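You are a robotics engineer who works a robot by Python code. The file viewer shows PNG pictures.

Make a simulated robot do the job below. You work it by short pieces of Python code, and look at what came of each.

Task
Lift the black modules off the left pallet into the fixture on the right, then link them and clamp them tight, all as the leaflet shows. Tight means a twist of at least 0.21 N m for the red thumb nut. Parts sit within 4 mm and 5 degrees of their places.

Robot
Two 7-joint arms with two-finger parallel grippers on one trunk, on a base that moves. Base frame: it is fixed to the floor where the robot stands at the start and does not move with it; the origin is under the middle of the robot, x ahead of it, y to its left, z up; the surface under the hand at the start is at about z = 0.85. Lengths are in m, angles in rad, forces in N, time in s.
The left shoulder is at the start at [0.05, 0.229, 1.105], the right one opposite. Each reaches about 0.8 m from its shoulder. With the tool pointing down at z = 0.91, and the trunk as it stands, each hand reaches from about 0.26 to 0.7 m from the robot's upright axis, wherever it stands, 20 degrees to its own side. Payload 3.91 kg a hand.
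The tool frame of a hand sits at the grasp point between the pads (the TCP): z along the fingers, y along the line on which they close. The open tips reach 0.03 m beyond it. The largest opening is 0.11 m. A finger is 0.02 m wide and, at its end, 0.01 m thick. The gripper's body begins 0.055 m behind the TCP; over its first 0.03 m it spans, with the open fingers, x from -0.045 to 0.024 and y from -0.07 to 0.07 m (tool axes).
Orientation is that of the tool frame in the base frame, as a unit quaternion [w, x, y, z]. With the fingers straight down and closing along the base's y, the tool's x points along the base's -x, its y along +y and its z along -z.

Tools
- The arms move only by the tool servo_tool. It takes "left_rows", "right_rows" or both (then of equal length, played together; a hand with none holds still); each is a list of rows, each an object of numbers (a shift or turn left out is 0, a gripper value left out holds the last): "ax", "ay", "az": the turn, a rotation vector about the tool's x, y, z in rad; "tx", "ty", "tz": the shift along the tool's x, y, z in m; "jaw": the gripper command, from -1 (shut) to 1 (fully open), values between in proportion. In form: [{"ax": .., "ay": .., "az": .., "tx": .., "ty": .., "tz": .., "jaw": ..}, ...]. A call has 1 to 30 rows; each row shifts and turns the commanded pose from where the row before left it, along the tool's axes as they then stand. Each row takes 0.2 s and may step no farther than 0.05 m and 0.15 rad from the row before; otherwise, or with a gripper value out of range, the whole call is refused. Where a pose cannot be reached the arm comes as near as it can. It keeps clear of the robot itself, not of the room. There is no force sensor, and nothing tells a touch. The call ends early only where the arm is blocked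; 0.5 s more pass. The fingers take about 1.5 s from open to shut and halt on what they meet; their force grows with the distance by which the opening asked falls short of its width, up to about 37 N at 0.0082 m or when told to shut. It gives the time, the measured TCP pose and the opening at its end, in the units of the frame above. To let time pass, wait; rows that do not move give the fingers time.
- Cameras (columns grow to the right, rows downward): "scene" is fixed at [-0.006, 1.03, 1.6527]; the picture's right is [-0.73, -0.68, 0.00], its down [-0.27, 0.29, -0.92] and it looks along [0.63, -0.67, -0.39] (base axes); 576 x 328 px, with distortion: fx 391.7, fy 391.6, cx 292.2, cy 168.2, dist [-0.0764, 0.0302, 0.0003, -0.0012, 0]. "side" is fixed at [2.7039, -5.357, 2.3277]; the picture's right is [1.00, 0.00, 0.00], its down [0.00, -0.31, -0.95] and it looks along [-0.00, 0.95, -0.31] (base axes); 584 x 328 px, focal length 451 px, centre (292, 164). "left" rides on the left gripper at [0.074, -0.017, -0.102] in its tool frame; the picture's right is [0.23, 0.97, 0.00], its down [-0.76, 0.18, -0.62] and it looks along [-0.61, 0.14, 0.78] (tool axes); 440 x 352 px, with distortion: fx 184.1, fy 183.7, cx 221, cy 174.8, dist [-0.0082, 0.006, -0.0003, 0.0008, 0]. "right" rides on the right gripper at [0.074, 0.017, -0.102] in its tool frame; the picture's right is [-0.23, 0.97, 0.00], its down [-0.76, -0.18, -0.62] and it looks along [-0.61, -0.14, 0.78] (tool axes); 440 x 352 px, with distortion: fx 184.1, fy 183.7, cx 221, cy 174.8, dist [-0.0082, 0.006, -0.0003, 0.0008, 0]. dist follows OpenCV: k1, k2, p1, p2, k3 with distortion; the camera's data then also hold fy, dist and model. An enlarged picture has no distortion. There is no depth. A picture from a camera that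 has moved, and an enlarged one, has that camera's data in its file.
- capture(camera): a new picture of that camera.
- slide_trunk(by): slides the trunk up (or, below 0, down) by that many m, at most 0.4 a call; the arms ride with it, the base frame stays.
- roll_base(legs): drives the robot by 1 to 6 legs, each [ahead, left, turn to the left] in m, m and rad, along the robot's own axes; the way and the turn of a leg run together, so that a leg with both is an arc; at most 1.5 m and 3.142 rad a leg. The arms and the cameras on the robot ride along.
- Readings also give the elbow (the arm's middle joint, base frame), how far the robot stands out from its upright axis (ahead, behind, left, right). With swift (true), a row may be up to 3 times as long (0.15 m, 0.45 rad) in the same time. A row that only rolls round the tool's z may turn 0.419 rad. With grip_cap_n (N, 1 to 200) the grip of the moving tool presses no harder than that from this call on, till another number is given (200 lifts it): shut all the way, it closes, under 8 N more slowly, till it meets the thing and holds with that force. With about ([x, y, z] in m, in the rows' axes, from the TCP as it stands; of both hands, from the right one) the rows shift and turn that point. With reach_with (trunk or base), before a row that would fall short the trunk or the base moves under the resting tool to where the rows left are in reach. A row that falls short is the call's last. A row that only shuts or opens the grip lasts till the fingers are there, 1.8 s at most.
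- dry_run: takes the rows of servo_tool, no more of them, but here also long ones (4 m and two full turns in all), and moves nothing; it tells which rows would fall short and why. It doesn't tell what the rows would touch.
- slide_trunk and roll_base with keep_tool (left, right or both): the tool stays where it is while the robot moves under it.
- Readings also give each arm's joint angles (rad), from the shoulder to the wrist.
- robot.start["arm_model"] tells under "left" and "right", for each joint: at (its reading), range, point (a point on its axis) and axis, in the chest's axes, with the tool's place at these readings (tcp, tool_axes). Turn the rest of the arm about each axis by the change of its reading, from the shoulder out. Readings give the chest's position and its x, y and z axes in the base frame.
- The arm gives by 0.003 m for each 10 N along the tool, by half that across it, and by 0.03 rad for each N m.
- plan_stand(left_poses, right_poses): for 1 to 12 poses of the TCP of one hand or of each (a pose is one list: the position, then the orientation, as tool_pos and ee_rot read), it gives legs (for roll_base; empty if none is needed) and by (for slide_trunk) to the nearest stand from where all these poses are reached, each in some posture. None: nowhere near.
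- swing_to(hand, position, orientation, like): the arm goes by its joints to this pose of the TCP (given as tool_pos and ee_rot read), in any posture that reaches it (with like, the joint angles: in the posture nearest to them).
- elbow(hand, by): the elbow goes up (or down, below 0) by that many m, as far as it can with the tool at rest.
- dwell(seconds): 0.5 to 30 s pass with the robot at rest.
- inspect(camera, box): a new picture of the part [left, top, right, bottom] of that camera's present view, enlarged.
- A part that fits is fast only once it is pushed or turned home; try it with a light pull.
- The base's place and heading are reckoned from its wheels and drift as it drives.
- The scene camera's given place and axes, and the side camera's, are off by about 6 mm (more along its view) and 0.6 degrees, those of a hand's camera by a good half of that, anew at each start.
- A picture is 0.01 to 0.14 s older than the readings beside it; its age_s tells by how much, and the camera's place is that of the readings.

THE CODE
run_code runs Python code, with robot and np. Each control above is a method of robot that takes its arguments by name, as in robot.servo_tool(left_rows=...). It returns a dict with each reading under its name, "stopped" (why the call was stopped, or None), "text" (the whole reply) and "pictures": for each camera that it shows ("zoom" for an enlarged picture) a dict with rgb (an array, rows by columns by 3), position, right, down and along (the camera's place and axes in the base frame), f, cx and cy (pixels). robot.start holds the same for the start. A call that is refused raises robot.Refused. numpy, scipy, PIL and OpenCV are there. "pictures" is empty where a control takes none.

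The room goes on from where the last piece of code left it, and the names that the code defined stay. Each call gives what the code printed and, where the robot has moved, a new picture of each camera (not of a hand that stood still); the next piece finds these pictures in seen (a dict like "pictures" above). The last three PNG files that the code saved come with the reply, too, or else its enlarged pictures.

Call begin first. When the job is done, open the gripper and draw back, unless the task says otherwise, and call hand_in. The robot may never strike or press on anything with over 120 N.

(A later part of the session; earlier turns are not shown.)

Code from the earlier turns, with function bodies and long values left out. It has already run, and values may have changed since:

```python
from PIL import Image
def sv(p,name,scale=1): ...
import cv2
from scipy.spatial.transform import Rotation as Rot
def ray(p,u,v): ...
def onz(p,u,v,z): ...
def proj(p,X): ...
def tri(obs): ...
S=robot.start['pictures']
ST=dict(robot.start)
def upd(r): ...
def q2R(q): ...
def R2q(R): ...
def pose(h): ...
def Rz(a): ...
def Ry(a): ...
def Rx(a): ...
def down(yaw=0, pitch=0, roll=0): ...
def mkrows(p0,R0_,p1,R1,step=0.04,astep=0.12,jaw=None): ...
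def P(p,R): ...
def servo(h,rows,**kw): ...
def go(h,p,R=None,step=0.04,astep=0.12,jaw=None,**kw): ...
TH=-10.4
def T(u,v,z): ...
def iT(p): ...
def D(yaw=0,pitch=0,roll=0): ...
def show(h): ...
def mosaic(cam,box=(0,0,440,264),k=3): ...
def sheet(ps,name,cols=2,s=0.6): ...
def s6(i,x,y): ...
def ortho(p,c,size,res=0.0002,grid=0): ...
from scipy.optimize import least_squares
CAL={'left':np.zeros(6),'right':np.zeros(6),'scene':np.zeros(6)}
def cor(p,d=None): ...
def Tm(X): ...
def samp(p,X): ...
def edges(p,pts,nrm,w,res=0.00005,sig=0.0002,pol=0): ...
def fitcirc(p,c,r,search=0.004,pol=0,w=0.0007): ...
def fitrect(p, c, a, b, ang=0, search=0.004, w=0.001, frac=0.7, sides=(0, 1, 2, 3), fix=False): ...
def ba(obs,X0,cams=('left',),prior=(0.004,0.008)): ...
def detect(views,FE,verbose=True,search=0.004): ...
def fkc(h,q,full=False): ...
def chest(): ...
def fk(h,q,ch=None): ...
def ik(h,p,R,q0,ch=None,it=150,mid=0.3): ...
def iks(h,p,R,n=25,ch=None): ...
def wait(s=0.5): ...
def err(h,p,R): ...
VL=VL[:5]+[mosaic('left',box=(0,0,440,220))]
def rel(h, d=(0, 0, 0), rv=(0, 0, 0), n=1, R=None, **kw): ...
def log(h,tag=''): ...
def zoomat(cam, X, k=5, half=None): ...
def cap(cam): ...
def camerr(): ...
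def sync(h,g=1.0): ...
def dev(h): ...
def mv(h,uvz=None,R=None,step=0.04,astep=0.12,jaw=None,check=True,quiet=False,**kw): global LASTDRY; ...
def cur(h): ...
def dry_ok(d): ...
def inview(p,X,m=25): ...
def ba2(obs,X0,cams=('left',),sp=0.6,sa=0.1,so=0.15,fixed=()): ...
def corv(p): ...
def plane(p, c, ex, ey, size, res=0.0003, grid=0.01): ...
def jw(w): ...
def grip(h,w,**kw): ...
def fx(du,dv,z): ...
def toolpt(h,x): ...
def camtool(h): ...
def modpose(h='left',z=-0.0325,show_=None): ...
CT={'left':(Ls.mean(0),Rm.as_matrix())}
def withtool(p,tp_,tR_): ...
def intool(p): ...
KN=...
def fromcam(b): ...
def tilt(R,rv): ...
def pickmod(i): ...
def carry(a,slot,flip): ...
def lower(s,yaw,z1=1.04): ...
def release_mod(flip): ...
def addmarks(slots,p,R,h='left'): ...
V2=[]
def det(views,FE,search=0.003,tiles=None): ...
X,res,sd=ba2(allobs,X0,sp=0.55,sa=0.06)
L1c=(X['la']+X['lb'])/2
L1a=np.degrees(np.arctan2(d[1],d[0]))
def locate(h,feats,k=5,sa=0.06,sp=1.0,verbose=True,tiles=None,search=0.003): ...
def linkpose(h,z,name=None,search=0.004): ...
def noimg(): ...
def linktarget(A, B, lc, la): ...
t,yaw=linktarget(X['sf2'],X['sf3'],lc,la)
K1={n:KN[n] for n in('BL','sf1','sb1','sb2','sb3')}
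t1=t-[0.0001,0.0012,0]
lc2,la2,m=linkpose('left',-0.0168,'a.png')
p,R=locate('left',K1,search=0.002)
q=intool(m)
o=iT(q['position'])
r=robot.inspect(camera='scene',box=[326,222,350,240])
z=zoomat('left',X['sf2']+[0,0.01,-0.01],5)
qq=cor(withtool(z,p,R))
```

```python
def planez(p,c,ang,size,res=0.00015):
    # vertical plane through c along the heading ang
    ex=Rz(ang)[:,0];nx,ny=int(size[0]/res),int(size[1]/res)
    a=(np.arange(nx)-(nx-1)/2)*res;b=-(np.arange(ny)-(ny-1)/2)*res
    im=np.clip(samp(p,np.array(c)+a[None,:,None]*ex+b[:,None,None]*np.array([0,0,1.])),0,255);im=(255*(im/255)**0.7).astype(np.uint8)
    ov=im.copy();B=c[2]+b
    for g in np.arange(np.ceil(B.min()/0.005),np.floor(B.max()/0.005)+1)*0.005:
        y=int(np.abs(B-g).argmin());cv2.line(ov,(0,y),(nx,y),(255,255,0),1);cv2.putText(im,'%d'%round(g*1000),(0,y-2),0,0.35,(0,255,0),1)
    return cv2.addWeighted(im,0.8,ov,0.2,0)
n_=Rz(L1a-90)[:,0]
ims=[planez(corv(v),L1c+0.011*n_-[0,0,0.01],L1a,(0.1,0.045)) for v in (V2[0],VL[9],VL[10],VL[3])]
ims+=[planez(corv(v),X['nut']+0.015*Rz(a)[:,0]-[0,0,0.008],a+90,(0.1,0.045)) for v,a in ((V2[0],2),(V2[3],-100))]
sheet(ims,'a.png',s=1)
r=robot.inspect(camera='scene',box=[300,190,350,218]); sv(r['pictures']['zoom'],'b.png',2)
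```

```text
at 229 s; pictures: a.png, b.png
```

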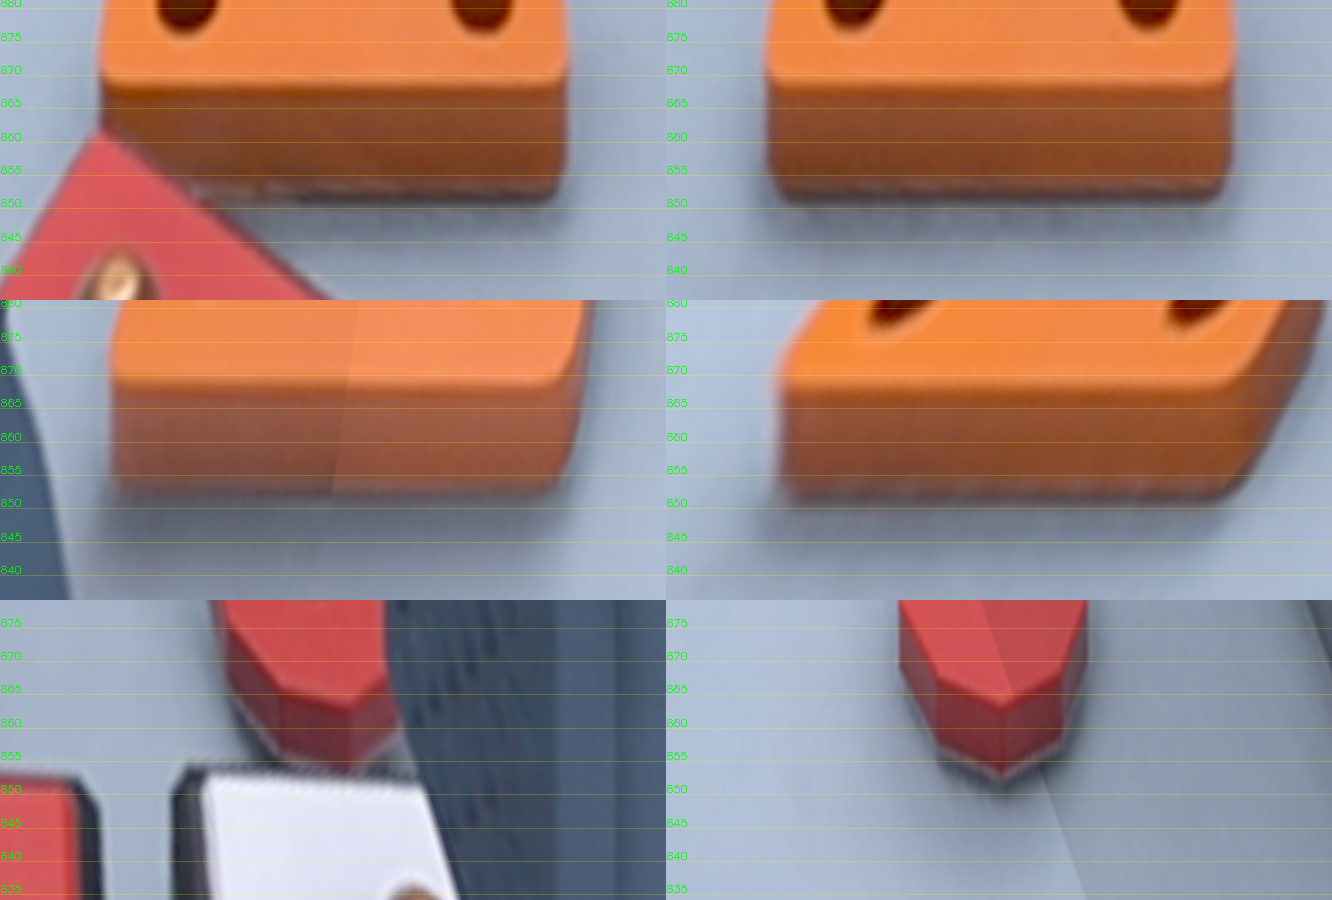

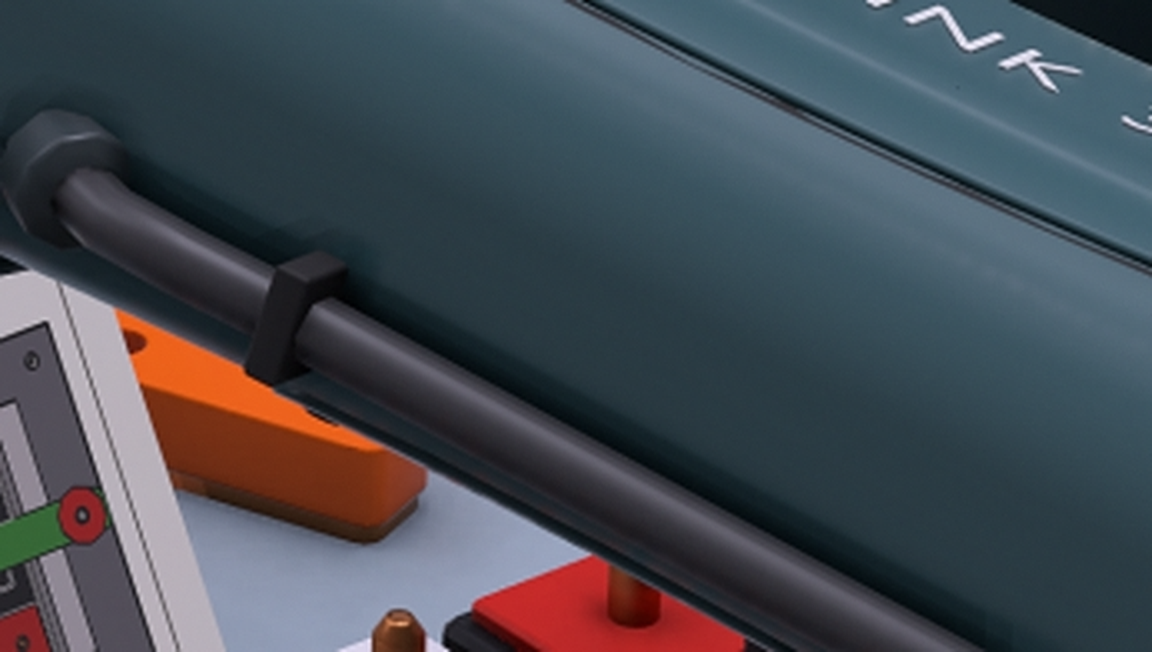

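```python
zb=dict(robot.inspect(camera='scene',box=[326,222,350,240])['pictures']['zoom'])
grip('left',0.034);wait()
za=dict(robot.inspect(camera='scene',box=[326,222,350,240])['pictures']['zoom'])
c=cur('left');mv('left',(c[0],c[1],1.03),step=0.012,quiet=True);mv('left',(c[0],c[1],1.06),step=0.03)
p,R=locate('left',K1)
lc2,la2,m=linkpose('left',0.984-iT(p)[2]);print(iT(p+R@D(0).T@Tm(lc2)))
sheet([zb,za],'a.png',s=1.2)
```

```text
left width 0.0339
left cmd [0.5792 0.2471 1.06  ] dev mm [-0.9 -0.   0.9] deg [ 0.26 -0.22  0.1 ] w 0.0339 q [ 1.88  0.42 -1.8   1.74  1.83 -1.43 -0.31]
locate BL:0.0 sf1:0.0 sb1:0.1 sb2:0.2 | true-cmd [-1.5  0.4  0.9] deg [ 0.27 -0.21  0.17] | cam-cmd [-1.7  0.8  0.9]
holes [-22.6   1.5 -76.9] [ 23.5   1.6 -76.9] r 4.98 4.99 res 0.01 0.01 | centre [  0.4   1.6 -76.8] ang 0.08
[0.5795 0.2474 0.9841]
at 232 s; pictures: scene, left, side, a.png
```

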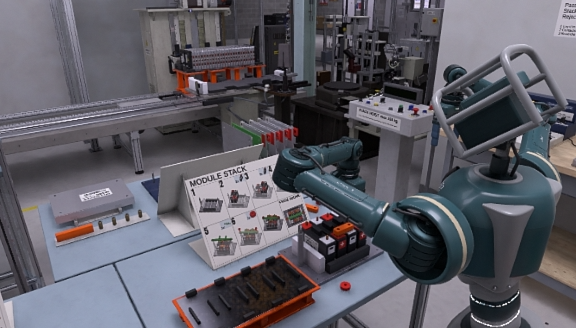

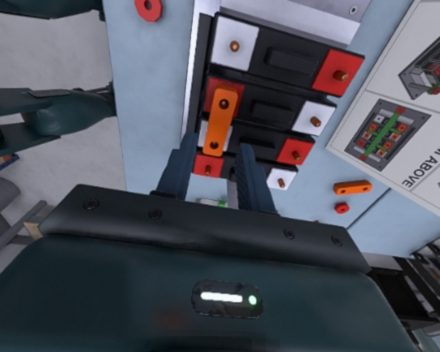

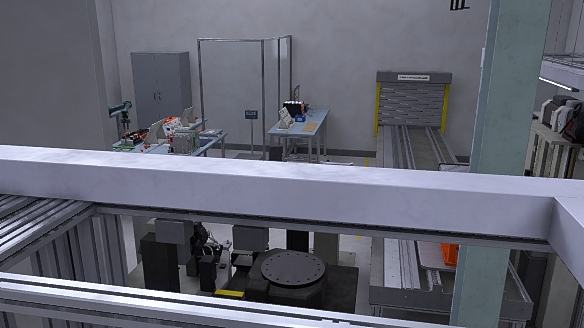

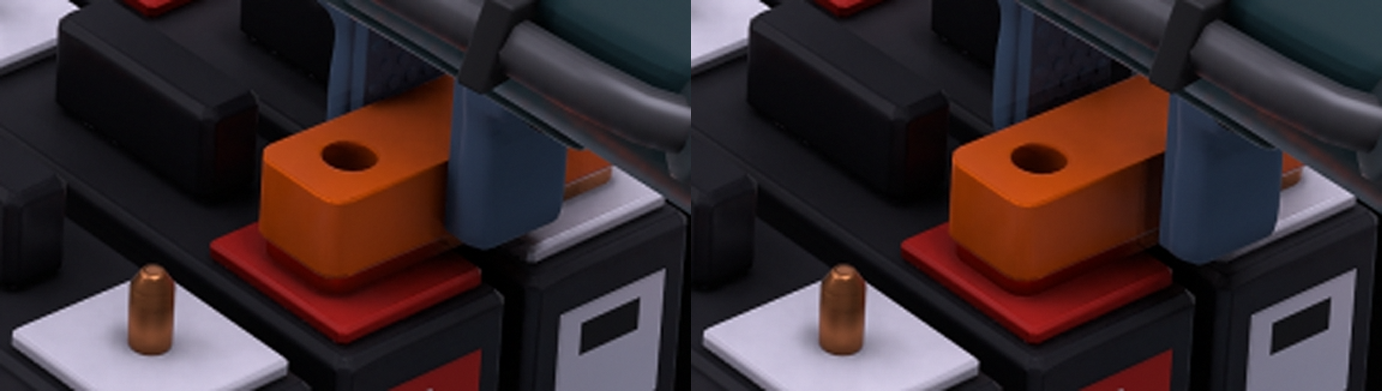

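```python
for n in('sf2','sf3'): KN.pop(n)
mv('left',(0.55,0.35,1.12),D(-45));mv('left',(0.45,0.58,1.12),D(0),jaw=1)
sync('right');VR=[]
for (u,v,z,y,p,ro) in [(0.56,0.10,1.12,0,0,0),(0.58,0.22,1.10,20,-10,0),(0.62,0.26,1.10,-80,0,0),(0.63,0.22,1.10,-170,0,0),(0.60,0.20,1.10,-100,-15,0),(0.54,0.20,1.08,-10,15,0),(0.66,0.02,1.08,0,10,0)]:
    mv('right',(u,v,z),D(y,p,ro));wait()
    VR.append(mosaic('right',box=(0,0,440,220)))
sheet(VR,'a.png',s=0.55,cols=2)
```

```text
left cmd [0.55 0.35 1.12] dev mm [-0.7  1.1  2.7] deg [-0.07 -0.22  0.22] w 0.0339 q [ 2.09  0.75 -1.85  1.94  1.95 -1.52  0.35]
left cmd [0.45 0.58 1.12] dev mm [-1.5 -0.4  3. ] deg [-0.01  0.11  0.19] w 0.1095 q [ 2.25  1.58 -1.85  2.16  1.79 -1.9   0.62]
right cmd [0.56 0.1  1.12] dev mm [-2.7  2.6  0.4] deg [-0.12  0.1  -0.15] w 0.1101 q [ 2.08  0.5  -1.85  1.82 -1.14  1.45 -1.92]
right cmd [0.58 0.22 1.1 ] dev mm [-2.3  3.4  1.2] deg [-0.13 -0.26  0.09] w 0.1101 q [ 1.93  0.05 -1.79  1.32 -1.05  1.6  -2.29]
right cmd [0.62 0.26 1.1 ] dev mm [0.9 0.5 0.3] deg [-0.   -0.   -0.09] w 0.1101 q [ 2.05 -0.1  -2.02  1.17 -0.92  1.36 -0.66]
right cmd [0.63 0.22 1.1 ] dev mm [-0.8  0.6  1.7] deg [ 0.25 -0.07 -0.17] w 0.1101 q [ 2.2  -0.07 -2.25  1.26 -0.7   1.23  0.77]
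right cmd [0.6 0.2 1.1] dev mm [-2.1  1.9 -0.2] deg [0.03 0.03 0.19] w 0.1101 q [ 2.12  0.26 -2.02  1.61 -0.96  1.04 -0.28]
right cmd [0.54 0.2  1.08] dev mm [-0.8  3.5  0.5] deg [-0.14  0.17  0.28] w 0.1101 q [ 2.15  0.15 -1.94  1.87 -1.34  1.23 -1.37]
right cmd [0.66 0.02 1.08] dev mm [-1.6 -1.2 -0.1] deg [-0.13 -0.15  0.14] w 0.1101 q [ 2.06  0.61 -2.05  1.66 -1.33  1.26 -2.19]
at 256 s; pictures: scene, right, left, side, a.png
```

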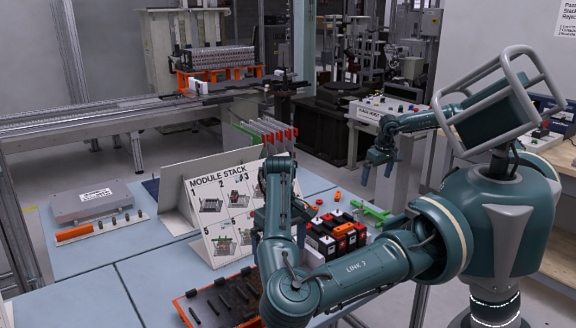

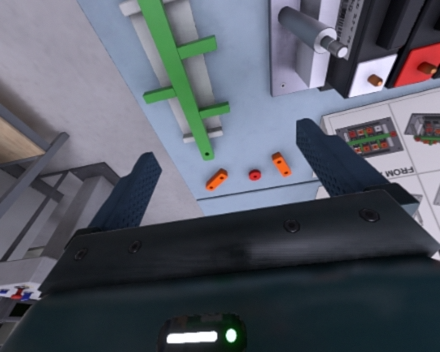

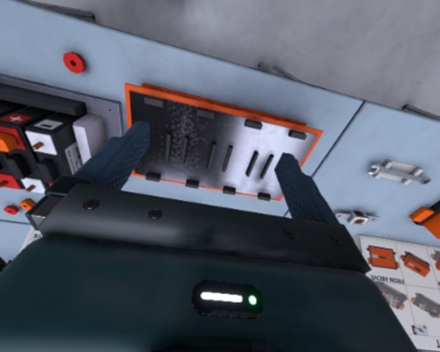

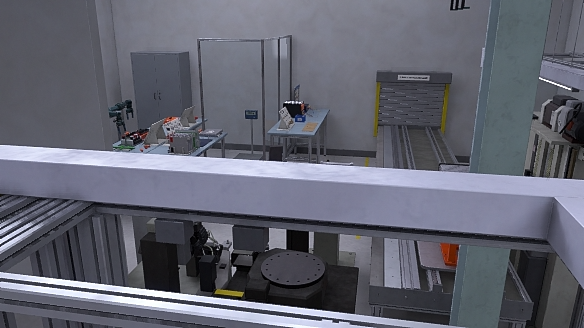

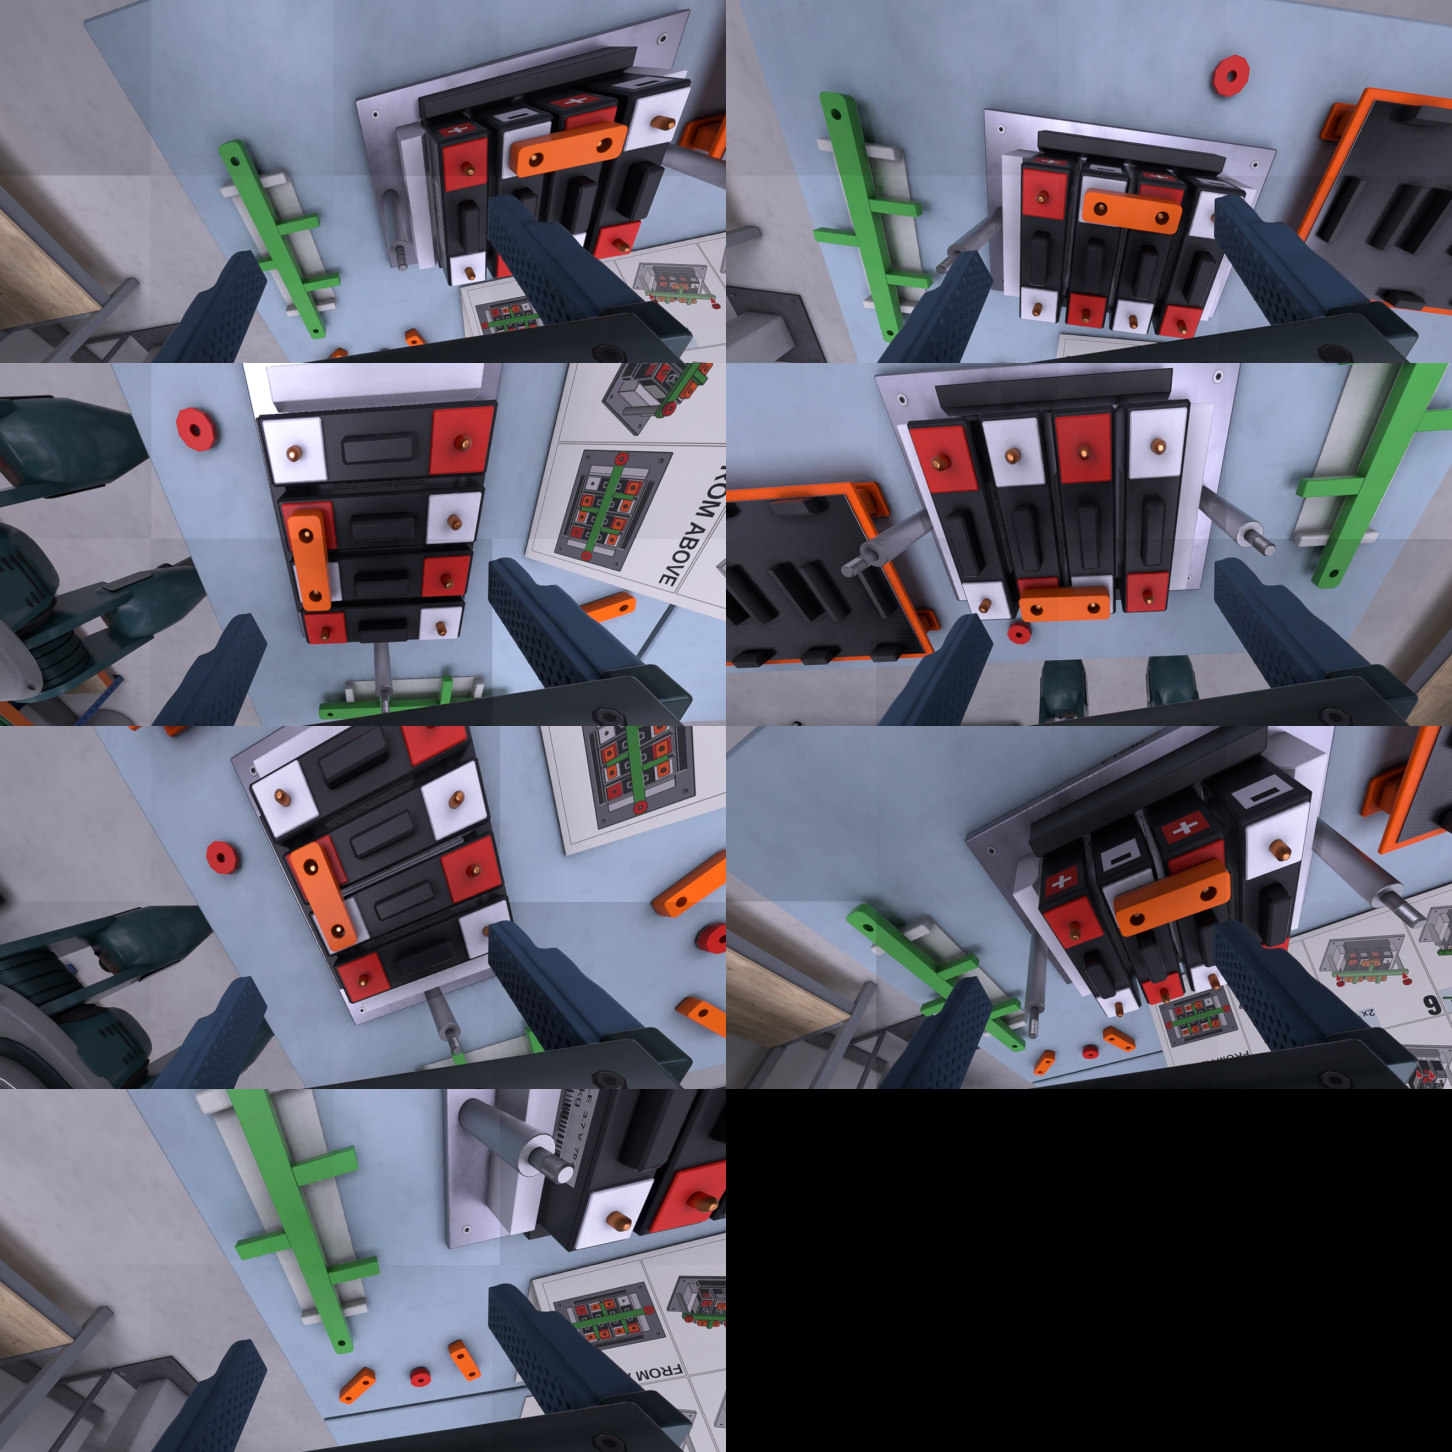

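```python
Ls=[];Rs=[]
for p in VR:
    M=np.array([p['right'],p['down'],p['along']]).T
    Ls.append(p['tR'].T@(p['position']-p['tp']));Rs.append(p['tR'].T@M)
CT['right']=(np.mean(Ls,0),Rot.from_matrix(Rs).mean().as_matrix());print(CT['right'],np.std(Ls,0),CT['left'])
def s55(i,x,y): return np.array([(x-726*(i%2))/0.55,(y-363*(i//2))/0.55])
man=[('FR',0,375,114),('FL',0,662,38),('FR',1,1001,128),('FL',1,1255,164),('nut',1,1231,75),('nut',2,194,430),('sf1',2,292,454),('sb1',2,466,443),('BL',3,902,399),('BR',3,1218,376),('pR',3,1269,549),('pL',3,847,571),('nut',4,219,857),('sf4',4,362,982),('FR',5,991,849),('BR',6,467,1229),('pR',6,566,1175)]
ob=[(n,VR[i],s55(i,x,y)) for n,i,x,y in man]
XK={n:np.array(KN[n][1]) for n in KN}
_,res,sd=ba2(ob,XK,cams=('right',),so=0.4,fixed=tuple(XK));print(CAL['right'],np.sqrt((res**2).mean()))
tl=[];ob=det(VR,KN,search=0.002,tiles=tl)
_,res,sd=ba2(ob,XK,cams=('right',),sp=0.55,sa=0.06,fixed=tuple(XK));print(CAL['right'],sd[:6],np.sqrt((res**2).mean()),len(ob))
for p in VR: print(np.round(p['dv']*1000,1))
sheet(tl,'b.png',cols=14,s=1)
sheet([plane(corv(VR[6]),[0.90,0.05,0.8688],[0,-1,0],[1,0,0],(0.34,0.2),0.0004,0.02),plane(corv(VR[1]),[0.69,-0.04,0.885],[1,0,0],[0,1,0],(0.34,0.2),0.0004,0.02)],'a.png',cols=1,s=1)
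```

```text
(array([ 0.0736,  0.0177, -0.1027]), array([[-0.2275, -0.7619, -0.6064],
       [ 0.9738, -0.1785, -0.141 ],
       [-0.0008, -0.6226,  0.7825]])) [0.0017 0.0008 0.001 ] (array([ 0.0734, -0.0164, -0.1009]), array([[ 0.2262, -0.7615, -0.6074],
       [ 0.9741,  0.1768,  0.1412],
       [-0.0001, -0.6236,  0.7817]]))
[-0.0018 -0.0012  0.0071  0.0019  0.      0.0021] 0.2527220312684014
[-0.0014 -0.0024  0.0074  0.0014 -0.0013  0.001 ] [0.0002 0.0002 0.0002 0.0005 0.0005 0.0005] 0.15280228500675547 46
[ 1.  -1.  -0.1 -0.  -0.   1.1]
[-0.6 -0.4  1.3 -0.1 -0.1 -0.8]
[ 0.   1.3 -0.2  0.2 -1.3  1.4]
[-0.9  1.   0.2 -0.4  0.7 -0.7]
[-0.   0.2 -0.3 -0.3  1.5 -0.9]
[-1.2 -0.7 -0.3  0.5 -1.2  0.1]
[ 1.6 -0.5 -0.6  0.2  0.4 -0.1]
at 256 s; pictures: b.png, a.png
```

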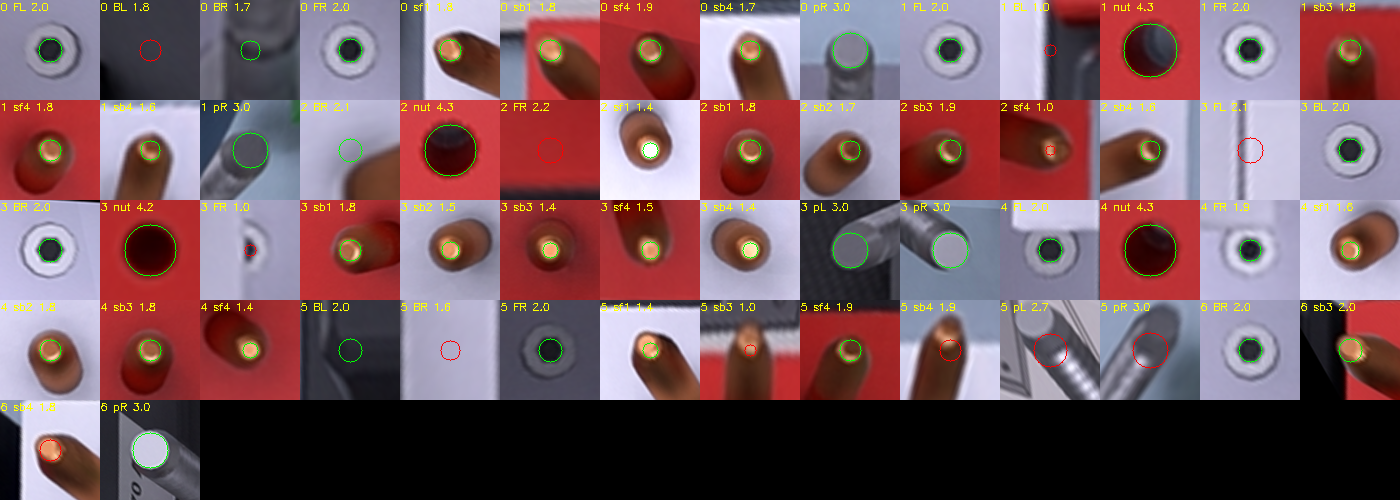

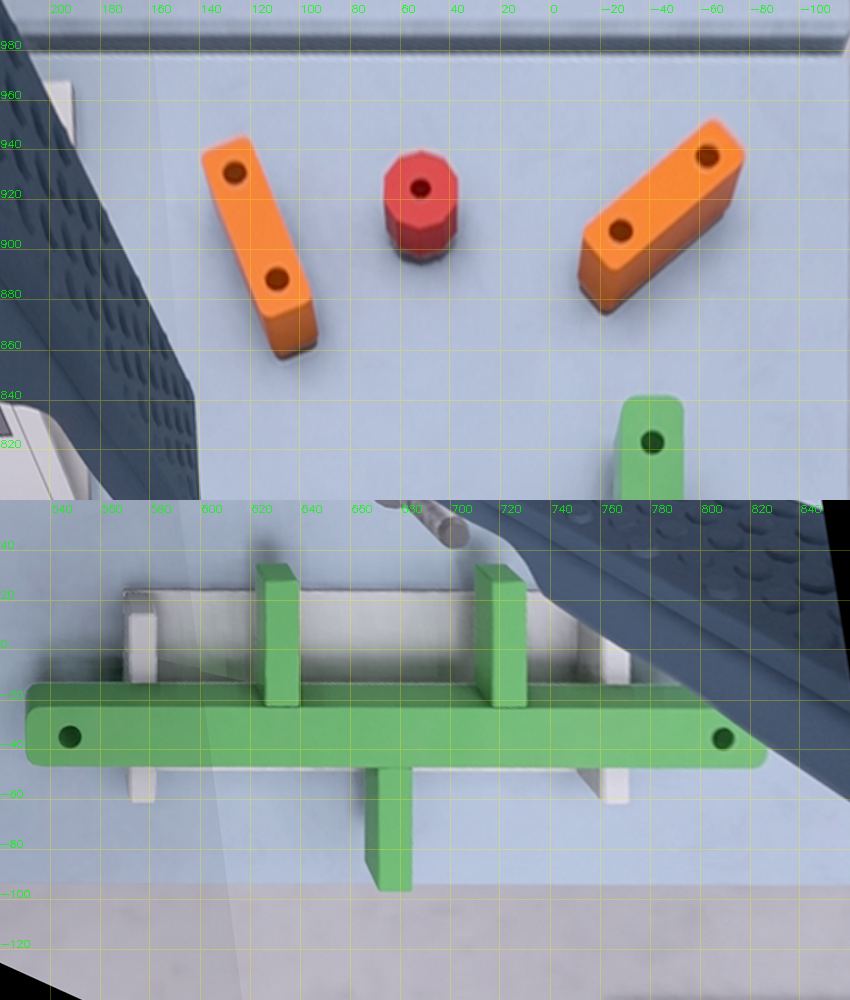

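```python
sc=dict(S['scene'],cam='scene')
mv('right',(0.66,0.0,1.16),D(20,20));wait()
VR.append(mosaic('right',box=(100,0,440,220)));sv(VR[-1],'a.png')
zs=dict(robot.inspect(camera='scene',box=[240,140,340,250])['pictures']['zoom'],cam='scene');sv(zs,'b.png',2)
r=robot.inspect(camera='scene',box=[350,100,430,190]); sv(r['pictures']['zoom'],'c.png',2)
```

```text
right cmd [ 0.66 -0.    1.16] dev mm [1.2 0.3 2. ] deg [-0.16 -0.28  0.26] w 0.1101 q [ 2.16  0.76 -1.94  1.72 -1.34  1.26 -2.58]
at 258 s; pictures: scene, right, side, a.png, b.png, c.png
```

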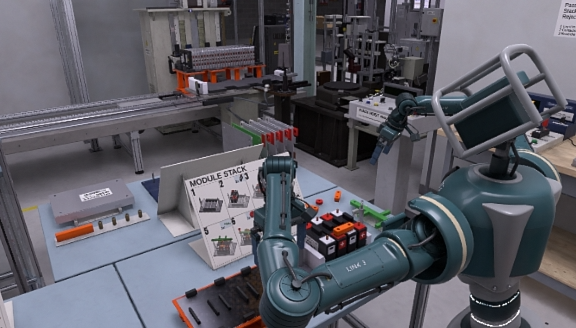

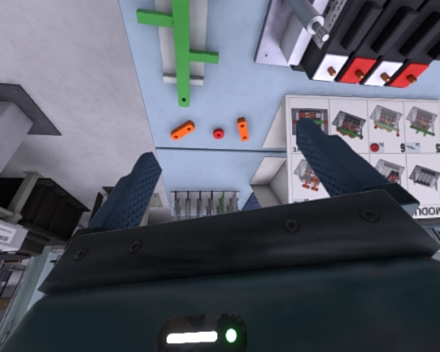

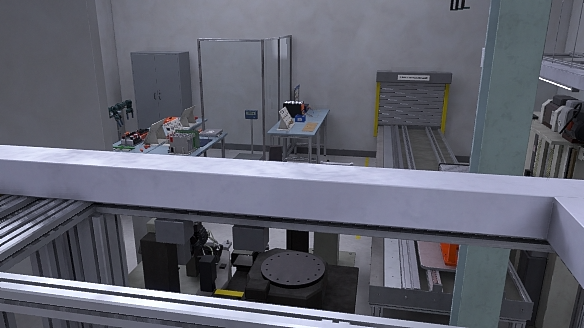

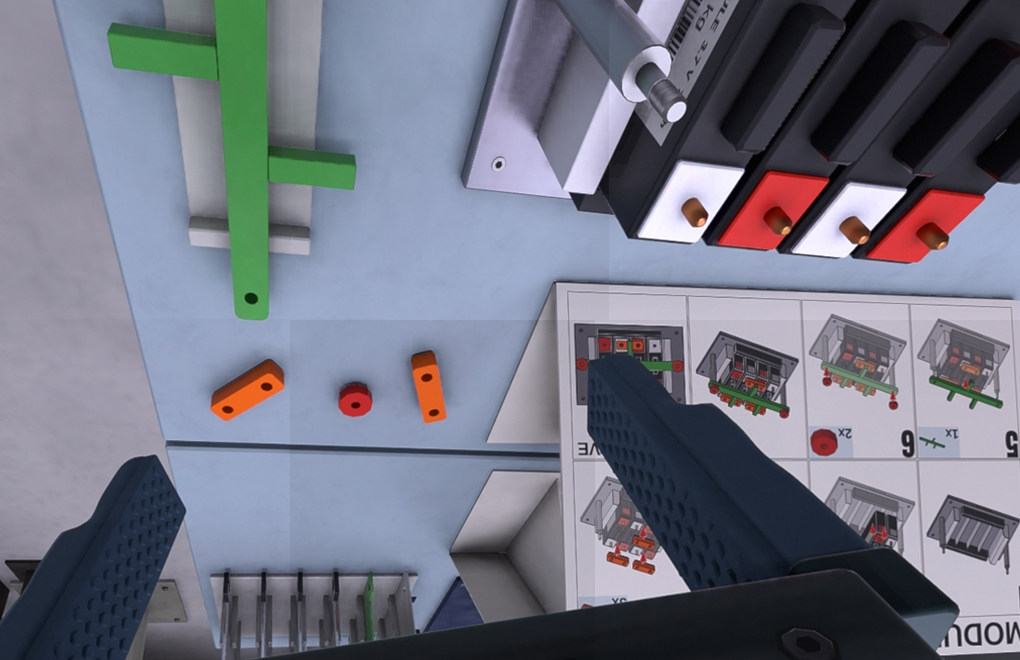

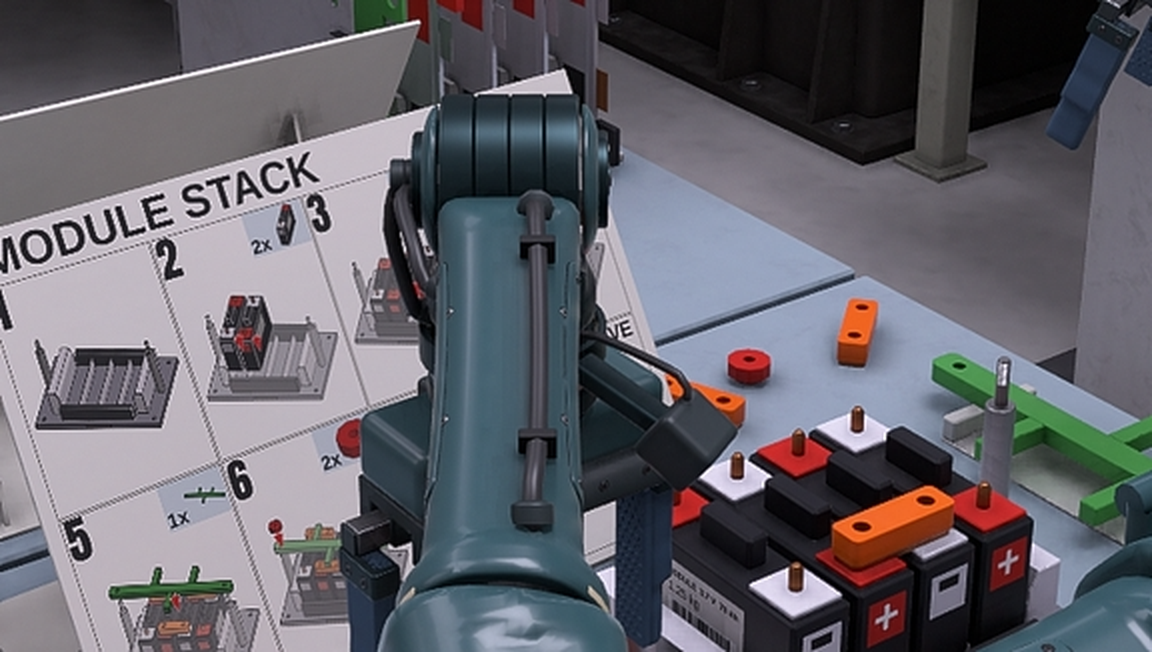

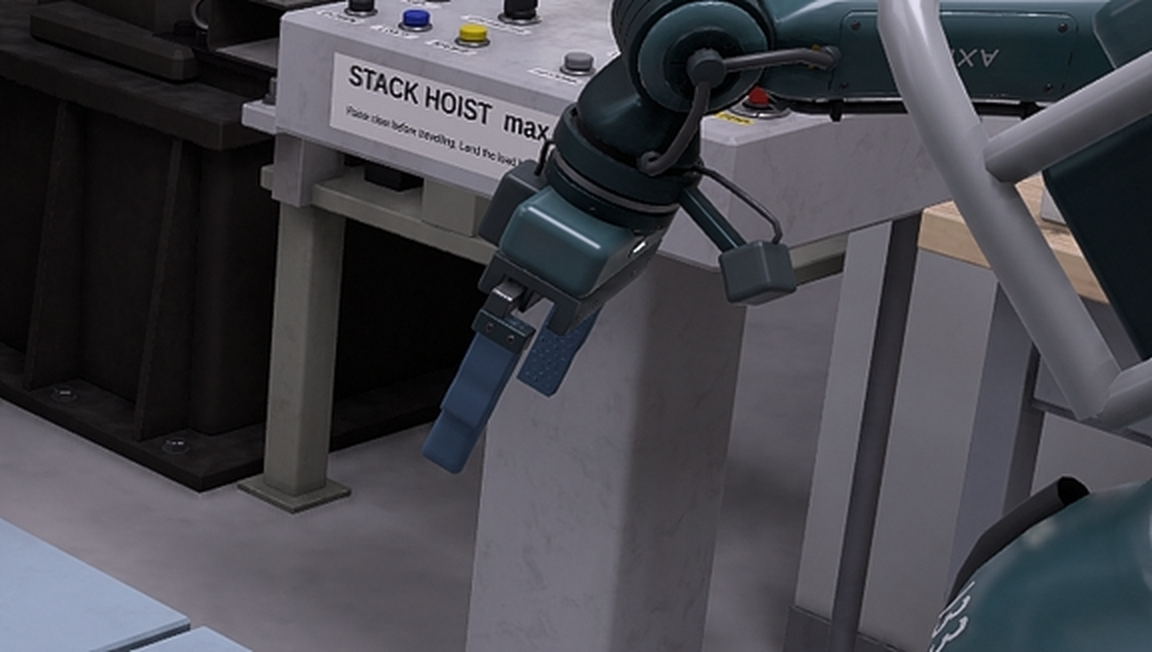

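```python
q=cor(VR[-1])
print('bottom corner',iT(onz(q,556,282,0.851)),'foot back',iT(onz(q,486,441,0.851)))
o,d1=ray(q,556,282);_,d2=ray(q,568,600);n=np.cross(d1,d2)
o2,d=ray(zs,565/2,70/2);top=o2+d*(n@(o-o2))/(n@d);print('top corner',iT(top))
print('other leaflet',iT(onz(q,492,471,0.851)),iT(onz(q,450,552,0.851)))
print('table corner',iT(onz(q,166,440,0.849)), 'front edge',iT(onz(cor(VR[3]),(1200-726)/.55,(655-363)/.55,0.849)))
def chest_at(u,v,yaw,z): return T(u,v,z),Rz(TH+yaw)
LA=np.array([0.909,0.1175,0.8688]);LB=np.array([0.922,-0.0457,0.8688]);N2=np.array([0.920,0.0515,0.8647])
q0=ST['right_joint angles']
for stand in [(0.17,0.19,45,1.15),(0.17,0.19,60,1.15),(0.19,0.19,40,1.15),(0.18,0.17,50,1.18)]:
    ch=chest_at(*stand);print(stand,'shoulder',iT(ch[0]+ch[1]@[0.05,-0.229,0]))
    for nm,pt,yw in [('A',(0.909,0.1175,0.885),22),('B',(0.922,-0.046,0.885),-49),('N',(0.92,0.05,0.885),0),('Aup',(0.85,0.08,1.05),0),('t12',(0.683,0.293,1.0),-90),('t34',(0.683,0.2,1.0),-90),('t34up',(0.683,0.2,1.07),-90),('bar',(0.68,-0.035,0.9),0),('nutnear',(0.47,0.1,0.885),0)]:
        qq,e,mg,el=ik('right',T(*pt),D(yw),[2.0,0.6,-1.9,1.5,-1.2,1.4,-1.0],ch)
        print('   ',nm,np.round(qq,2),round(e,4),round(mg,2),iT(el))
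noimg()
```

```text
bottom corner [0.8024 0.193  0.851 ] foot back [0.9901 0.1992 0.851 ]
top corner [0.9406 0.1939 1.1205]
other leaflet [1.0414 0.2236 0.851 ] [1.2317 0.2261 0.851 ]
table corner [ 1.0071 -0.1299  0.849 ] front edge [0.4134 0.0757 0.849 ]
(0.17, 0.19, 45, 1.15) shoulder [0.3673 0.0634 1.15  ]
    A [ 1.36  1.19 -1.52  1.04 -1.57  1.41 -2.89] 0.0 0.11 [ 0.6584 -0.0416  1.1233]
    B [ 1.23  1.39 -1.42  0.87 -1.49  1.39 -2.04] 0.0 0.62 [ 0.6308 -0.0995  1.1278]
    N [ 1.31  1.28 -1.47  0.97 -1.55  1.41 -2.67] 0.0 0.34 [ 0.6477 -0.0678  1.124 ]
    Aup [ 1.93  1.42 -1.7   1.41 -1.56  1.8  -2.38] 0.0 0.2 [ 0.6256 -0.1078  1.1706]
    t12 [ 1.82  1.07 -1.76  1.88 -1.44  1.57  0.01] 0.0 0.44 [ 0.6673 -0.0073  1.1882]
    t34 [ 1.76  1.38 -1.64  2.07 -1.48  1.65 -0.1 ] 0.0 0.35 [ 0.6339 -0.0955  1.1633]
    t34up [ 2.08  1.34 -1.78  2.01 -1.34  1.79 -0.1 ] 0.0 0.22 [ 0.6349 -0.0888  1.1914]
    bar [ 0.94  2.1  -1.42  2.12 -1.51  1.06 -2.33] 0.0 0.39 [ 0.4846 -0.2112  1.2357]
    nutnear [ 0.73  1.91 -1.4   2.51 -2.14  1.18 -1.23] 0.1886 0.0 [ 0.5406 -0.1861  1.2149]
(0.17, 0.19, 60, 1.15) shoulder [0.3933 0.1188 1.15  ]
    A [ 1.09  1.64 -1.39  1.23 -1.44  1.3  -2.9 ] 0.0 0.1 [ 0.6626 -0.036   1.1537]
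    B [ 0.98  1.79 -1.55  0.97 -1.13  1.2  -2.14] 0.0 0.78 [ 0.6398 -0.0684  1.1764]
    N [ 1.1   1.71 -1.48  1.13 -1.35  1.26 -2.71] 0.0 0.3 [ 0.6515 -0.0536  1.1622]
    Aup [ 0.72  2.05 -0.87  1.53 -1.22  1.5  -2.49] 0.0 0.51 [ 0.6007 -0.0875  1.2547]
    t12 [ 1.59  1.52 -1.46  2.09 -1.5   1.69  0.05] 0.0 0.32 [ 0.678  -0.0054  1.1531]
    t34 [ 0.69  2.03 -0.78  2.23 -1.31  1.33 -0.21] 0.0 0.28 [ 0.6045 -0.0825  1.2567]
    t34up [ 0.61  2.15 -0.54  2.17 -1.1   1.43 -0.28] 0.0 0.34 [ 0.5831 -0.0818  1.2923]
    bar [ 0.87  2.46 -1.71  2.13 -1.35  0.8  -2.56] 0.0 0.1 [ 0.4866 -0.1395  1.2953]
    nutnear [ 0.49  2.57 -1.72  2.51 -2.38  0.62 -1.32] 0.2694 0.0 [ 0.4934 -0.0786  1.368 ]
(0.19, 0.19, 40, 1.15) shoulder [0.3755 0.0467 1.15  ]
    A [ 1.4   1.09 -1.56  1.08 -1.57  1.41 -2.84] 0.0 0.17 [ 0.6677 -0.0554  1.1234]
    B [ 1.29  1.33 -1.46  0.96 -1.53  1.4  -1.96] 0.0 0.61 [ 0.6355 -0.1217  1.1261]
    N [ 1.36  1.19 -1.52  1.04 -1.56  1.41 -2.6 ] 0.0 0.4 [ 0.6556 -0.0849  1.1236]
    Aup [ 1.96  1.32 -1.77  1.45 -1.5   1.76 -2.32] 0.0 0.25 [ 0.6345 -0.1217  1.1826]
    t12 [ 1.83  0.92 -1.77  1.86 -1.42  1.53  0.05] 0.0 0.47 [ 0.6776 -0.0076  1.198 ]
    t34 [ 1.82  1.24 -1.72  2.07 -1.46  1.61 -0.05] 0.0 0.4 [ 0.6489 -0.0985  1.1763]
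    t34up [ 2.09  1.2  -1.81  2.01 -1.3   1.72 -0.06] 0.0 0.29 [ 0.6453 -0.0944  1.2115]
    bar [ 0.89  2.01 -1.33  2.17 -1.55  1.1  -2.26] 0.0 0.35 [ 0.4954 -0.2296  1.2261]
    nutnear [ 0.78  1.68 -1.4   2.51 -2.15  1.36 -1.15] 0.1802 0.0 [ 0.5696 -0.1955  1.1621]
(0.18, 0.17, 50, 1.18) shoulder [0.3876 0.0611 1.18  ]
    A [ 1.2   1.31 -1.43  1.14 -1.57  1.33 -2.82] 0.0 0.18 [ 0.6735 -0.0555  1.1462]
    B [ 0.98  1.53 -1.35  1.   -1.39  1.25 -1.98] 0.0 0.75 [ 0.6435 -0.1144  1.1653]
    N [ 1.1   1.4  -1.36  1.09 -1.52  1.31 -2.6 ] 0.0 0.4 [ 0.6613 -0.0829  1.1515]
    Aup [ 1.49  1.58 -1.3   1.54 -1.58  1.76 -2.31] 0.0 0.25 [ 0.6367 -0.1244  1.1839]
    t12 [ 1.71  1.16 -1.7   1.95 -1.52  1.54  0.09] 0.0 0.46 [ 0.69   -0.0076  1.197 ]
    t34 [ 1.53  1.48 -1.49  2.15 -1.55  1.6  -0.03] 0.0 0.37 [ 0.6537 -0.0991  1.1796]
    t34up [ 1.9   1.45 -1.64  2.11 -1.4   1.77 -0.02] 0.0 0.24 [ 0.6568 -0.093   1.1973]
    bar [ 0.75  2.16 -1.49  2.17 -1.54  0.82 -2.26] 0.0 0.34 [ 0.5257 -0.1925  1.2945]
    nutnear [ 0.53  1.78 -1.43  2.51 -2.42  1.18 -0.98] 0.181 0.0 [ 0.6097 -0.1521  1.2209]
at 258 s; pictures: a.png
```

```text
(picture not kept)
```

```python
mv('right',(0.47,-0.22,1.16),D(-30))
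mv('left',(0.46,0.42,1.16),D(-10))
r=upd(robot.slide_trunk(by=-0.035));print(r['stopped'])
r=upd(robot.roll_base(legs=[[0.03,-0.007,0],[0,0,np.radians(47)]]));print(r['stopped'],ST['robot x, y, heading'],ST['stands out'])
wait();sync('left');sync('right');show('left');show('right');print(iT(chest()[0]),iT(ST['right_elbow']))
```

```text
right cmd [ 0.47 -0.22  1.16] dev mm [-0.9  6.   1.5] deg [ 0.02 -0.58  0.01] w 0.1101 q [ 2.46  1.5  -2.    2.03 -1.3   1.95 -2.04]
left cmd [0.46 0.42 1.16] dev mm [-2.5 -0.1  3.1] deg [ 0.23 -0.11  0.01] w 0.1095 q [ 2.34  1.08 -1.86  2.23  2.09 -1.67  0.96]
None
None [0.2008, 0.1464, 0.641] [0.375, 0.295, 0.557, 0.599]
left uvz [0.2154 0.5686 1.1283] ypr [37.22  0.05  0.22] w 0.1095 q [ 2.34  1.08 -1.87  2.24  2.08 -1.66  0.95] t 265.9
right uvz [0.6901 0.1453 1.1249] ypr [17.28 -0.01 -0.23] w 0.1101 q [ 2.56  1.48 -2.1   2.03 -1.29  1.94 -2.05] t 265.9
[0.1718 0.1812 1.172 ] [ 0.6224 -0.1244  1.2044]
at 266 s; pictures: scene, right, left, side
```

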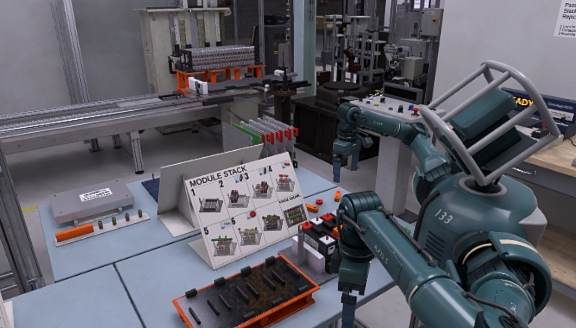

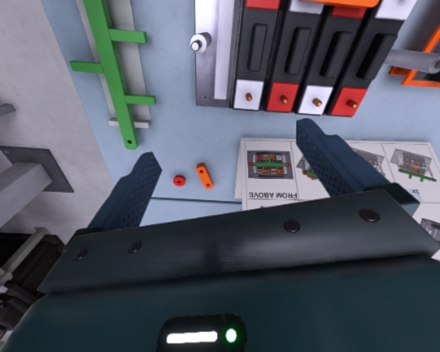

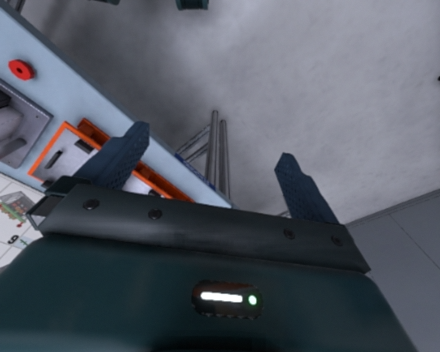

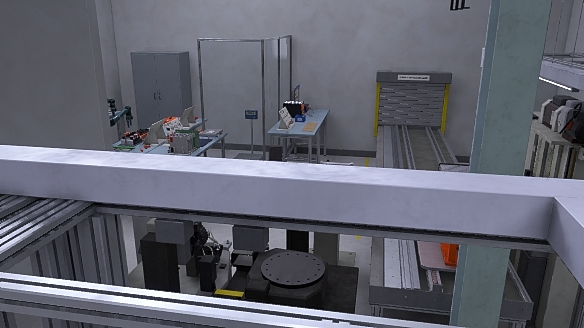

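```python
def overlay(p,pts,name):
    im=p['rgb'].copy();q=cor(p)
    for n,Xk in pts.items():
        uv=proj(q,Tm(Xk))[0]
        if abs(uv).max()<5000:
            c=tuple(int(round(x)) for x in uv);cv2.drawMarker(im,c,(0,255,0),cv2.MARKER_CROSS,9,1);cv2.putText(im,n,(c[0]+5,c[1]-5),0,0.4,(255,255,0),1)
    Image.fromarray(im).save(name)
mv('right',(0.64,0.17,1.10),D(0));wait()
W=[mosaic('right',box=(0,0,440,220))]
overlay(W[0],{**{n:KN[n][1] for n in KN},'LA':LA,'LB':LB,'N2':N2},'a.png')
```

```text
right cmd [0.64 0.17 1.1 ] dev mm [0.1 0.8 2. ] deg [-0.24  0.09 -0.15] w 0.1101 q [ 2.5   1.45 -2.1   2.2  -1.25  1.83 -1.55]
at 267 s; pictures: scene, right, side, a.png
```

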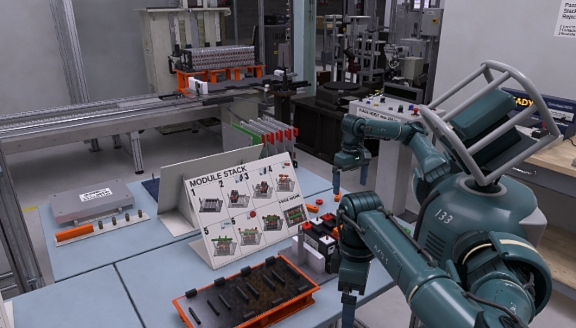

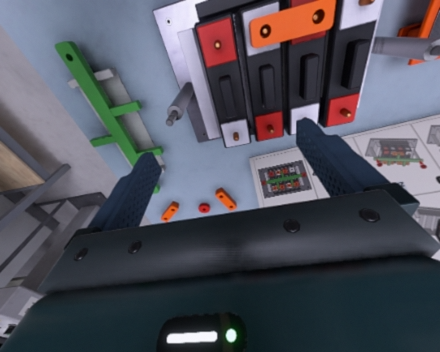

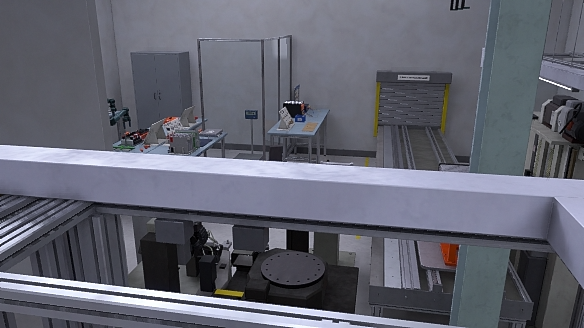

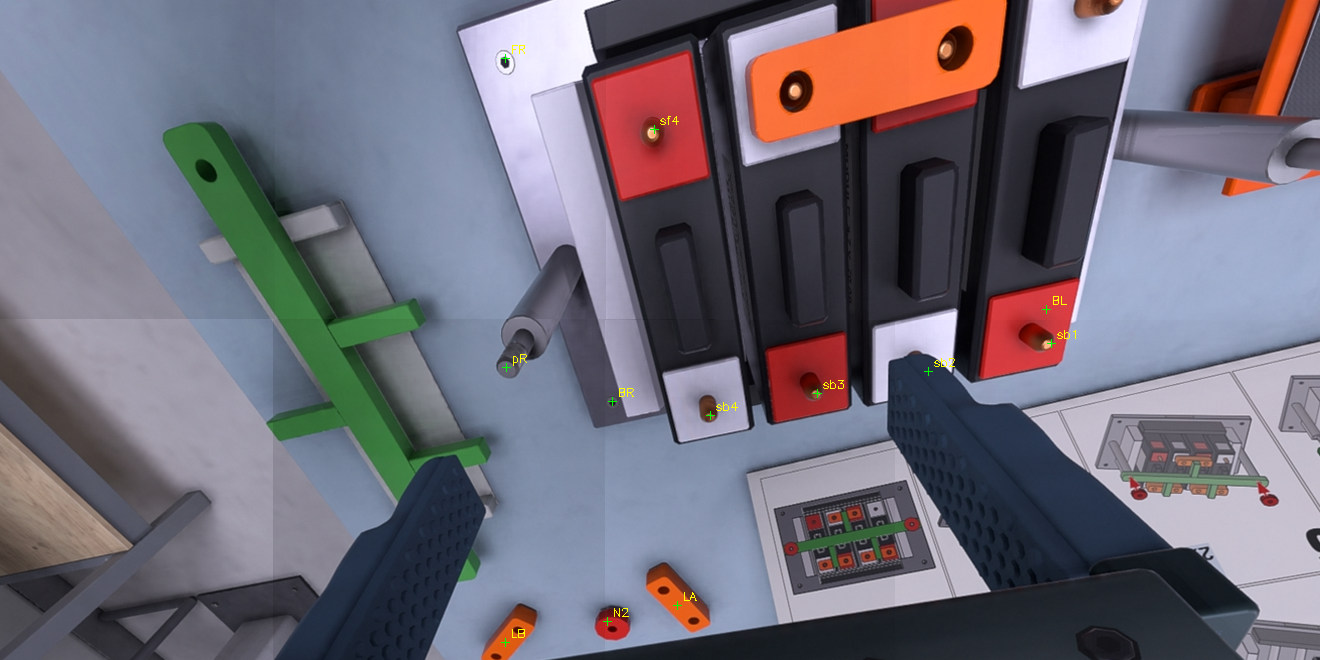

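```python
def reloc(views,apply=True,search=0.003):
    global LA,LB,N2
    ob=det(views,KN,search=search);c0=np.array([0.631,0.247,0])
    def tf(Xk,x): return c0+Rz(x[3])@(np.array(Xk)-c0)+x[:3]/1000
    def f(x):
        r=[]
        for k,p in enumerate(views):
            q=cor(p,CAL[p['cam']]+np.r_[x[4+6*k:][:3]/1000,np.radians(x[7+6*k:][:3])])
            for n,pp,uv in ob:
                if pp is not p: continue
                Xw=Tm(tf(KN[n][1],x));e=(proj(q,Xw)[0]-uv)/q['f']*np.linalg.norm(Xw-q['position'])*1000/0.15
                s=np.linalg.norm(e)+1e-9;r+=list(e/s*np.sqrt(4*np.log1p(s*s/4)))
        for k in range(len(views)): r+=list(x[4+6*k:][:3]/0.6)+list(x[7+6*k:][:3]/0.06)
        return np.r_[r,x[2]/0.3]
    s=least_squares(f,np.zeros(4+6*len(views)));x=s.x
    print('shift mm',np.round(x[:3],1),'yaw',round(x[3],2),'n',len(ob),'res',np.round(np.median(abs(s.fun[:2*len(ob)]))*0.15,2));print(np.round(x[4:].reshape(-1,6),2))
    if apply:
        for n in KN: KN[n]=(KN[n][0],tf(KN[n][1],x))+tuple(KN[n][2:])
        for n in X: X[n]=tf(X[n],x)
        LA,LB,N2=tf(LA,x),tf(LB,x),tf(N2,x)
    return x
for (u,v,z,y) in[(0.67,0.22,1.09,-90),(0.68,0.22,1.09,-175)]:
    mv('right',(u,v,z),D(y));wait();W.append(mosaic('right',box=(0,0,440,220)))
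x=reloc(W)
mv('right',(0.80,0.06,1.09),D(-248),jaw=jw(0.095))
noimg()
```

```text
right cmd [0.67 0.22 1.09] dev mm [-0.1  1.9 -1.7] deg [-0.19  0.31 -0.31] w 0.1101 q [ 2.41  1.26 -2.16  2.04 -1.25  1.67 -0.02]
right cmd [0.68 0.22 1.09] dev mm [-1.3  0.6  1.7] deg [ 0.23  0.03 -0.22] w 0.1101 q [ 2.42  1.26 -2.18  2.01 -1.26  1.66  1.43]
shift mm [ 0.7 -0.1 -0.1] yaw 0.14 n 21 res 0.07
[[ 0.53  0.3  -0.56  0.02 -0.02  0.03]
 [ 0.16 -0.37 -0.56  0.04 -0.   -0.02]
 [ 1.16 -0.24  0.54  0.02  0.07  0.  ]]
right cmd [0.8  0.06 1.09] dev mm [ 1.4 -1.4 -0.3] deg [ 0.11  0.2  -0.32] w 0.095 q [ 2.44  1.61 -2.06  1.66 -1.57  1.96  2.07]
at 277 s; pictures: scene, right, side, a.png
```

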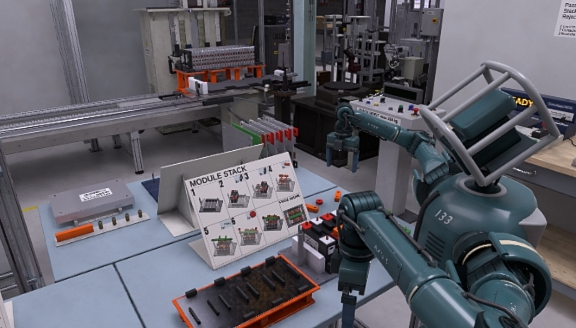

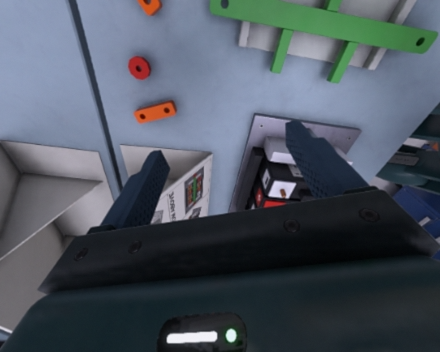

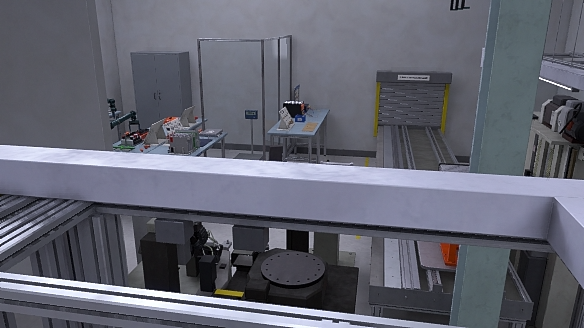

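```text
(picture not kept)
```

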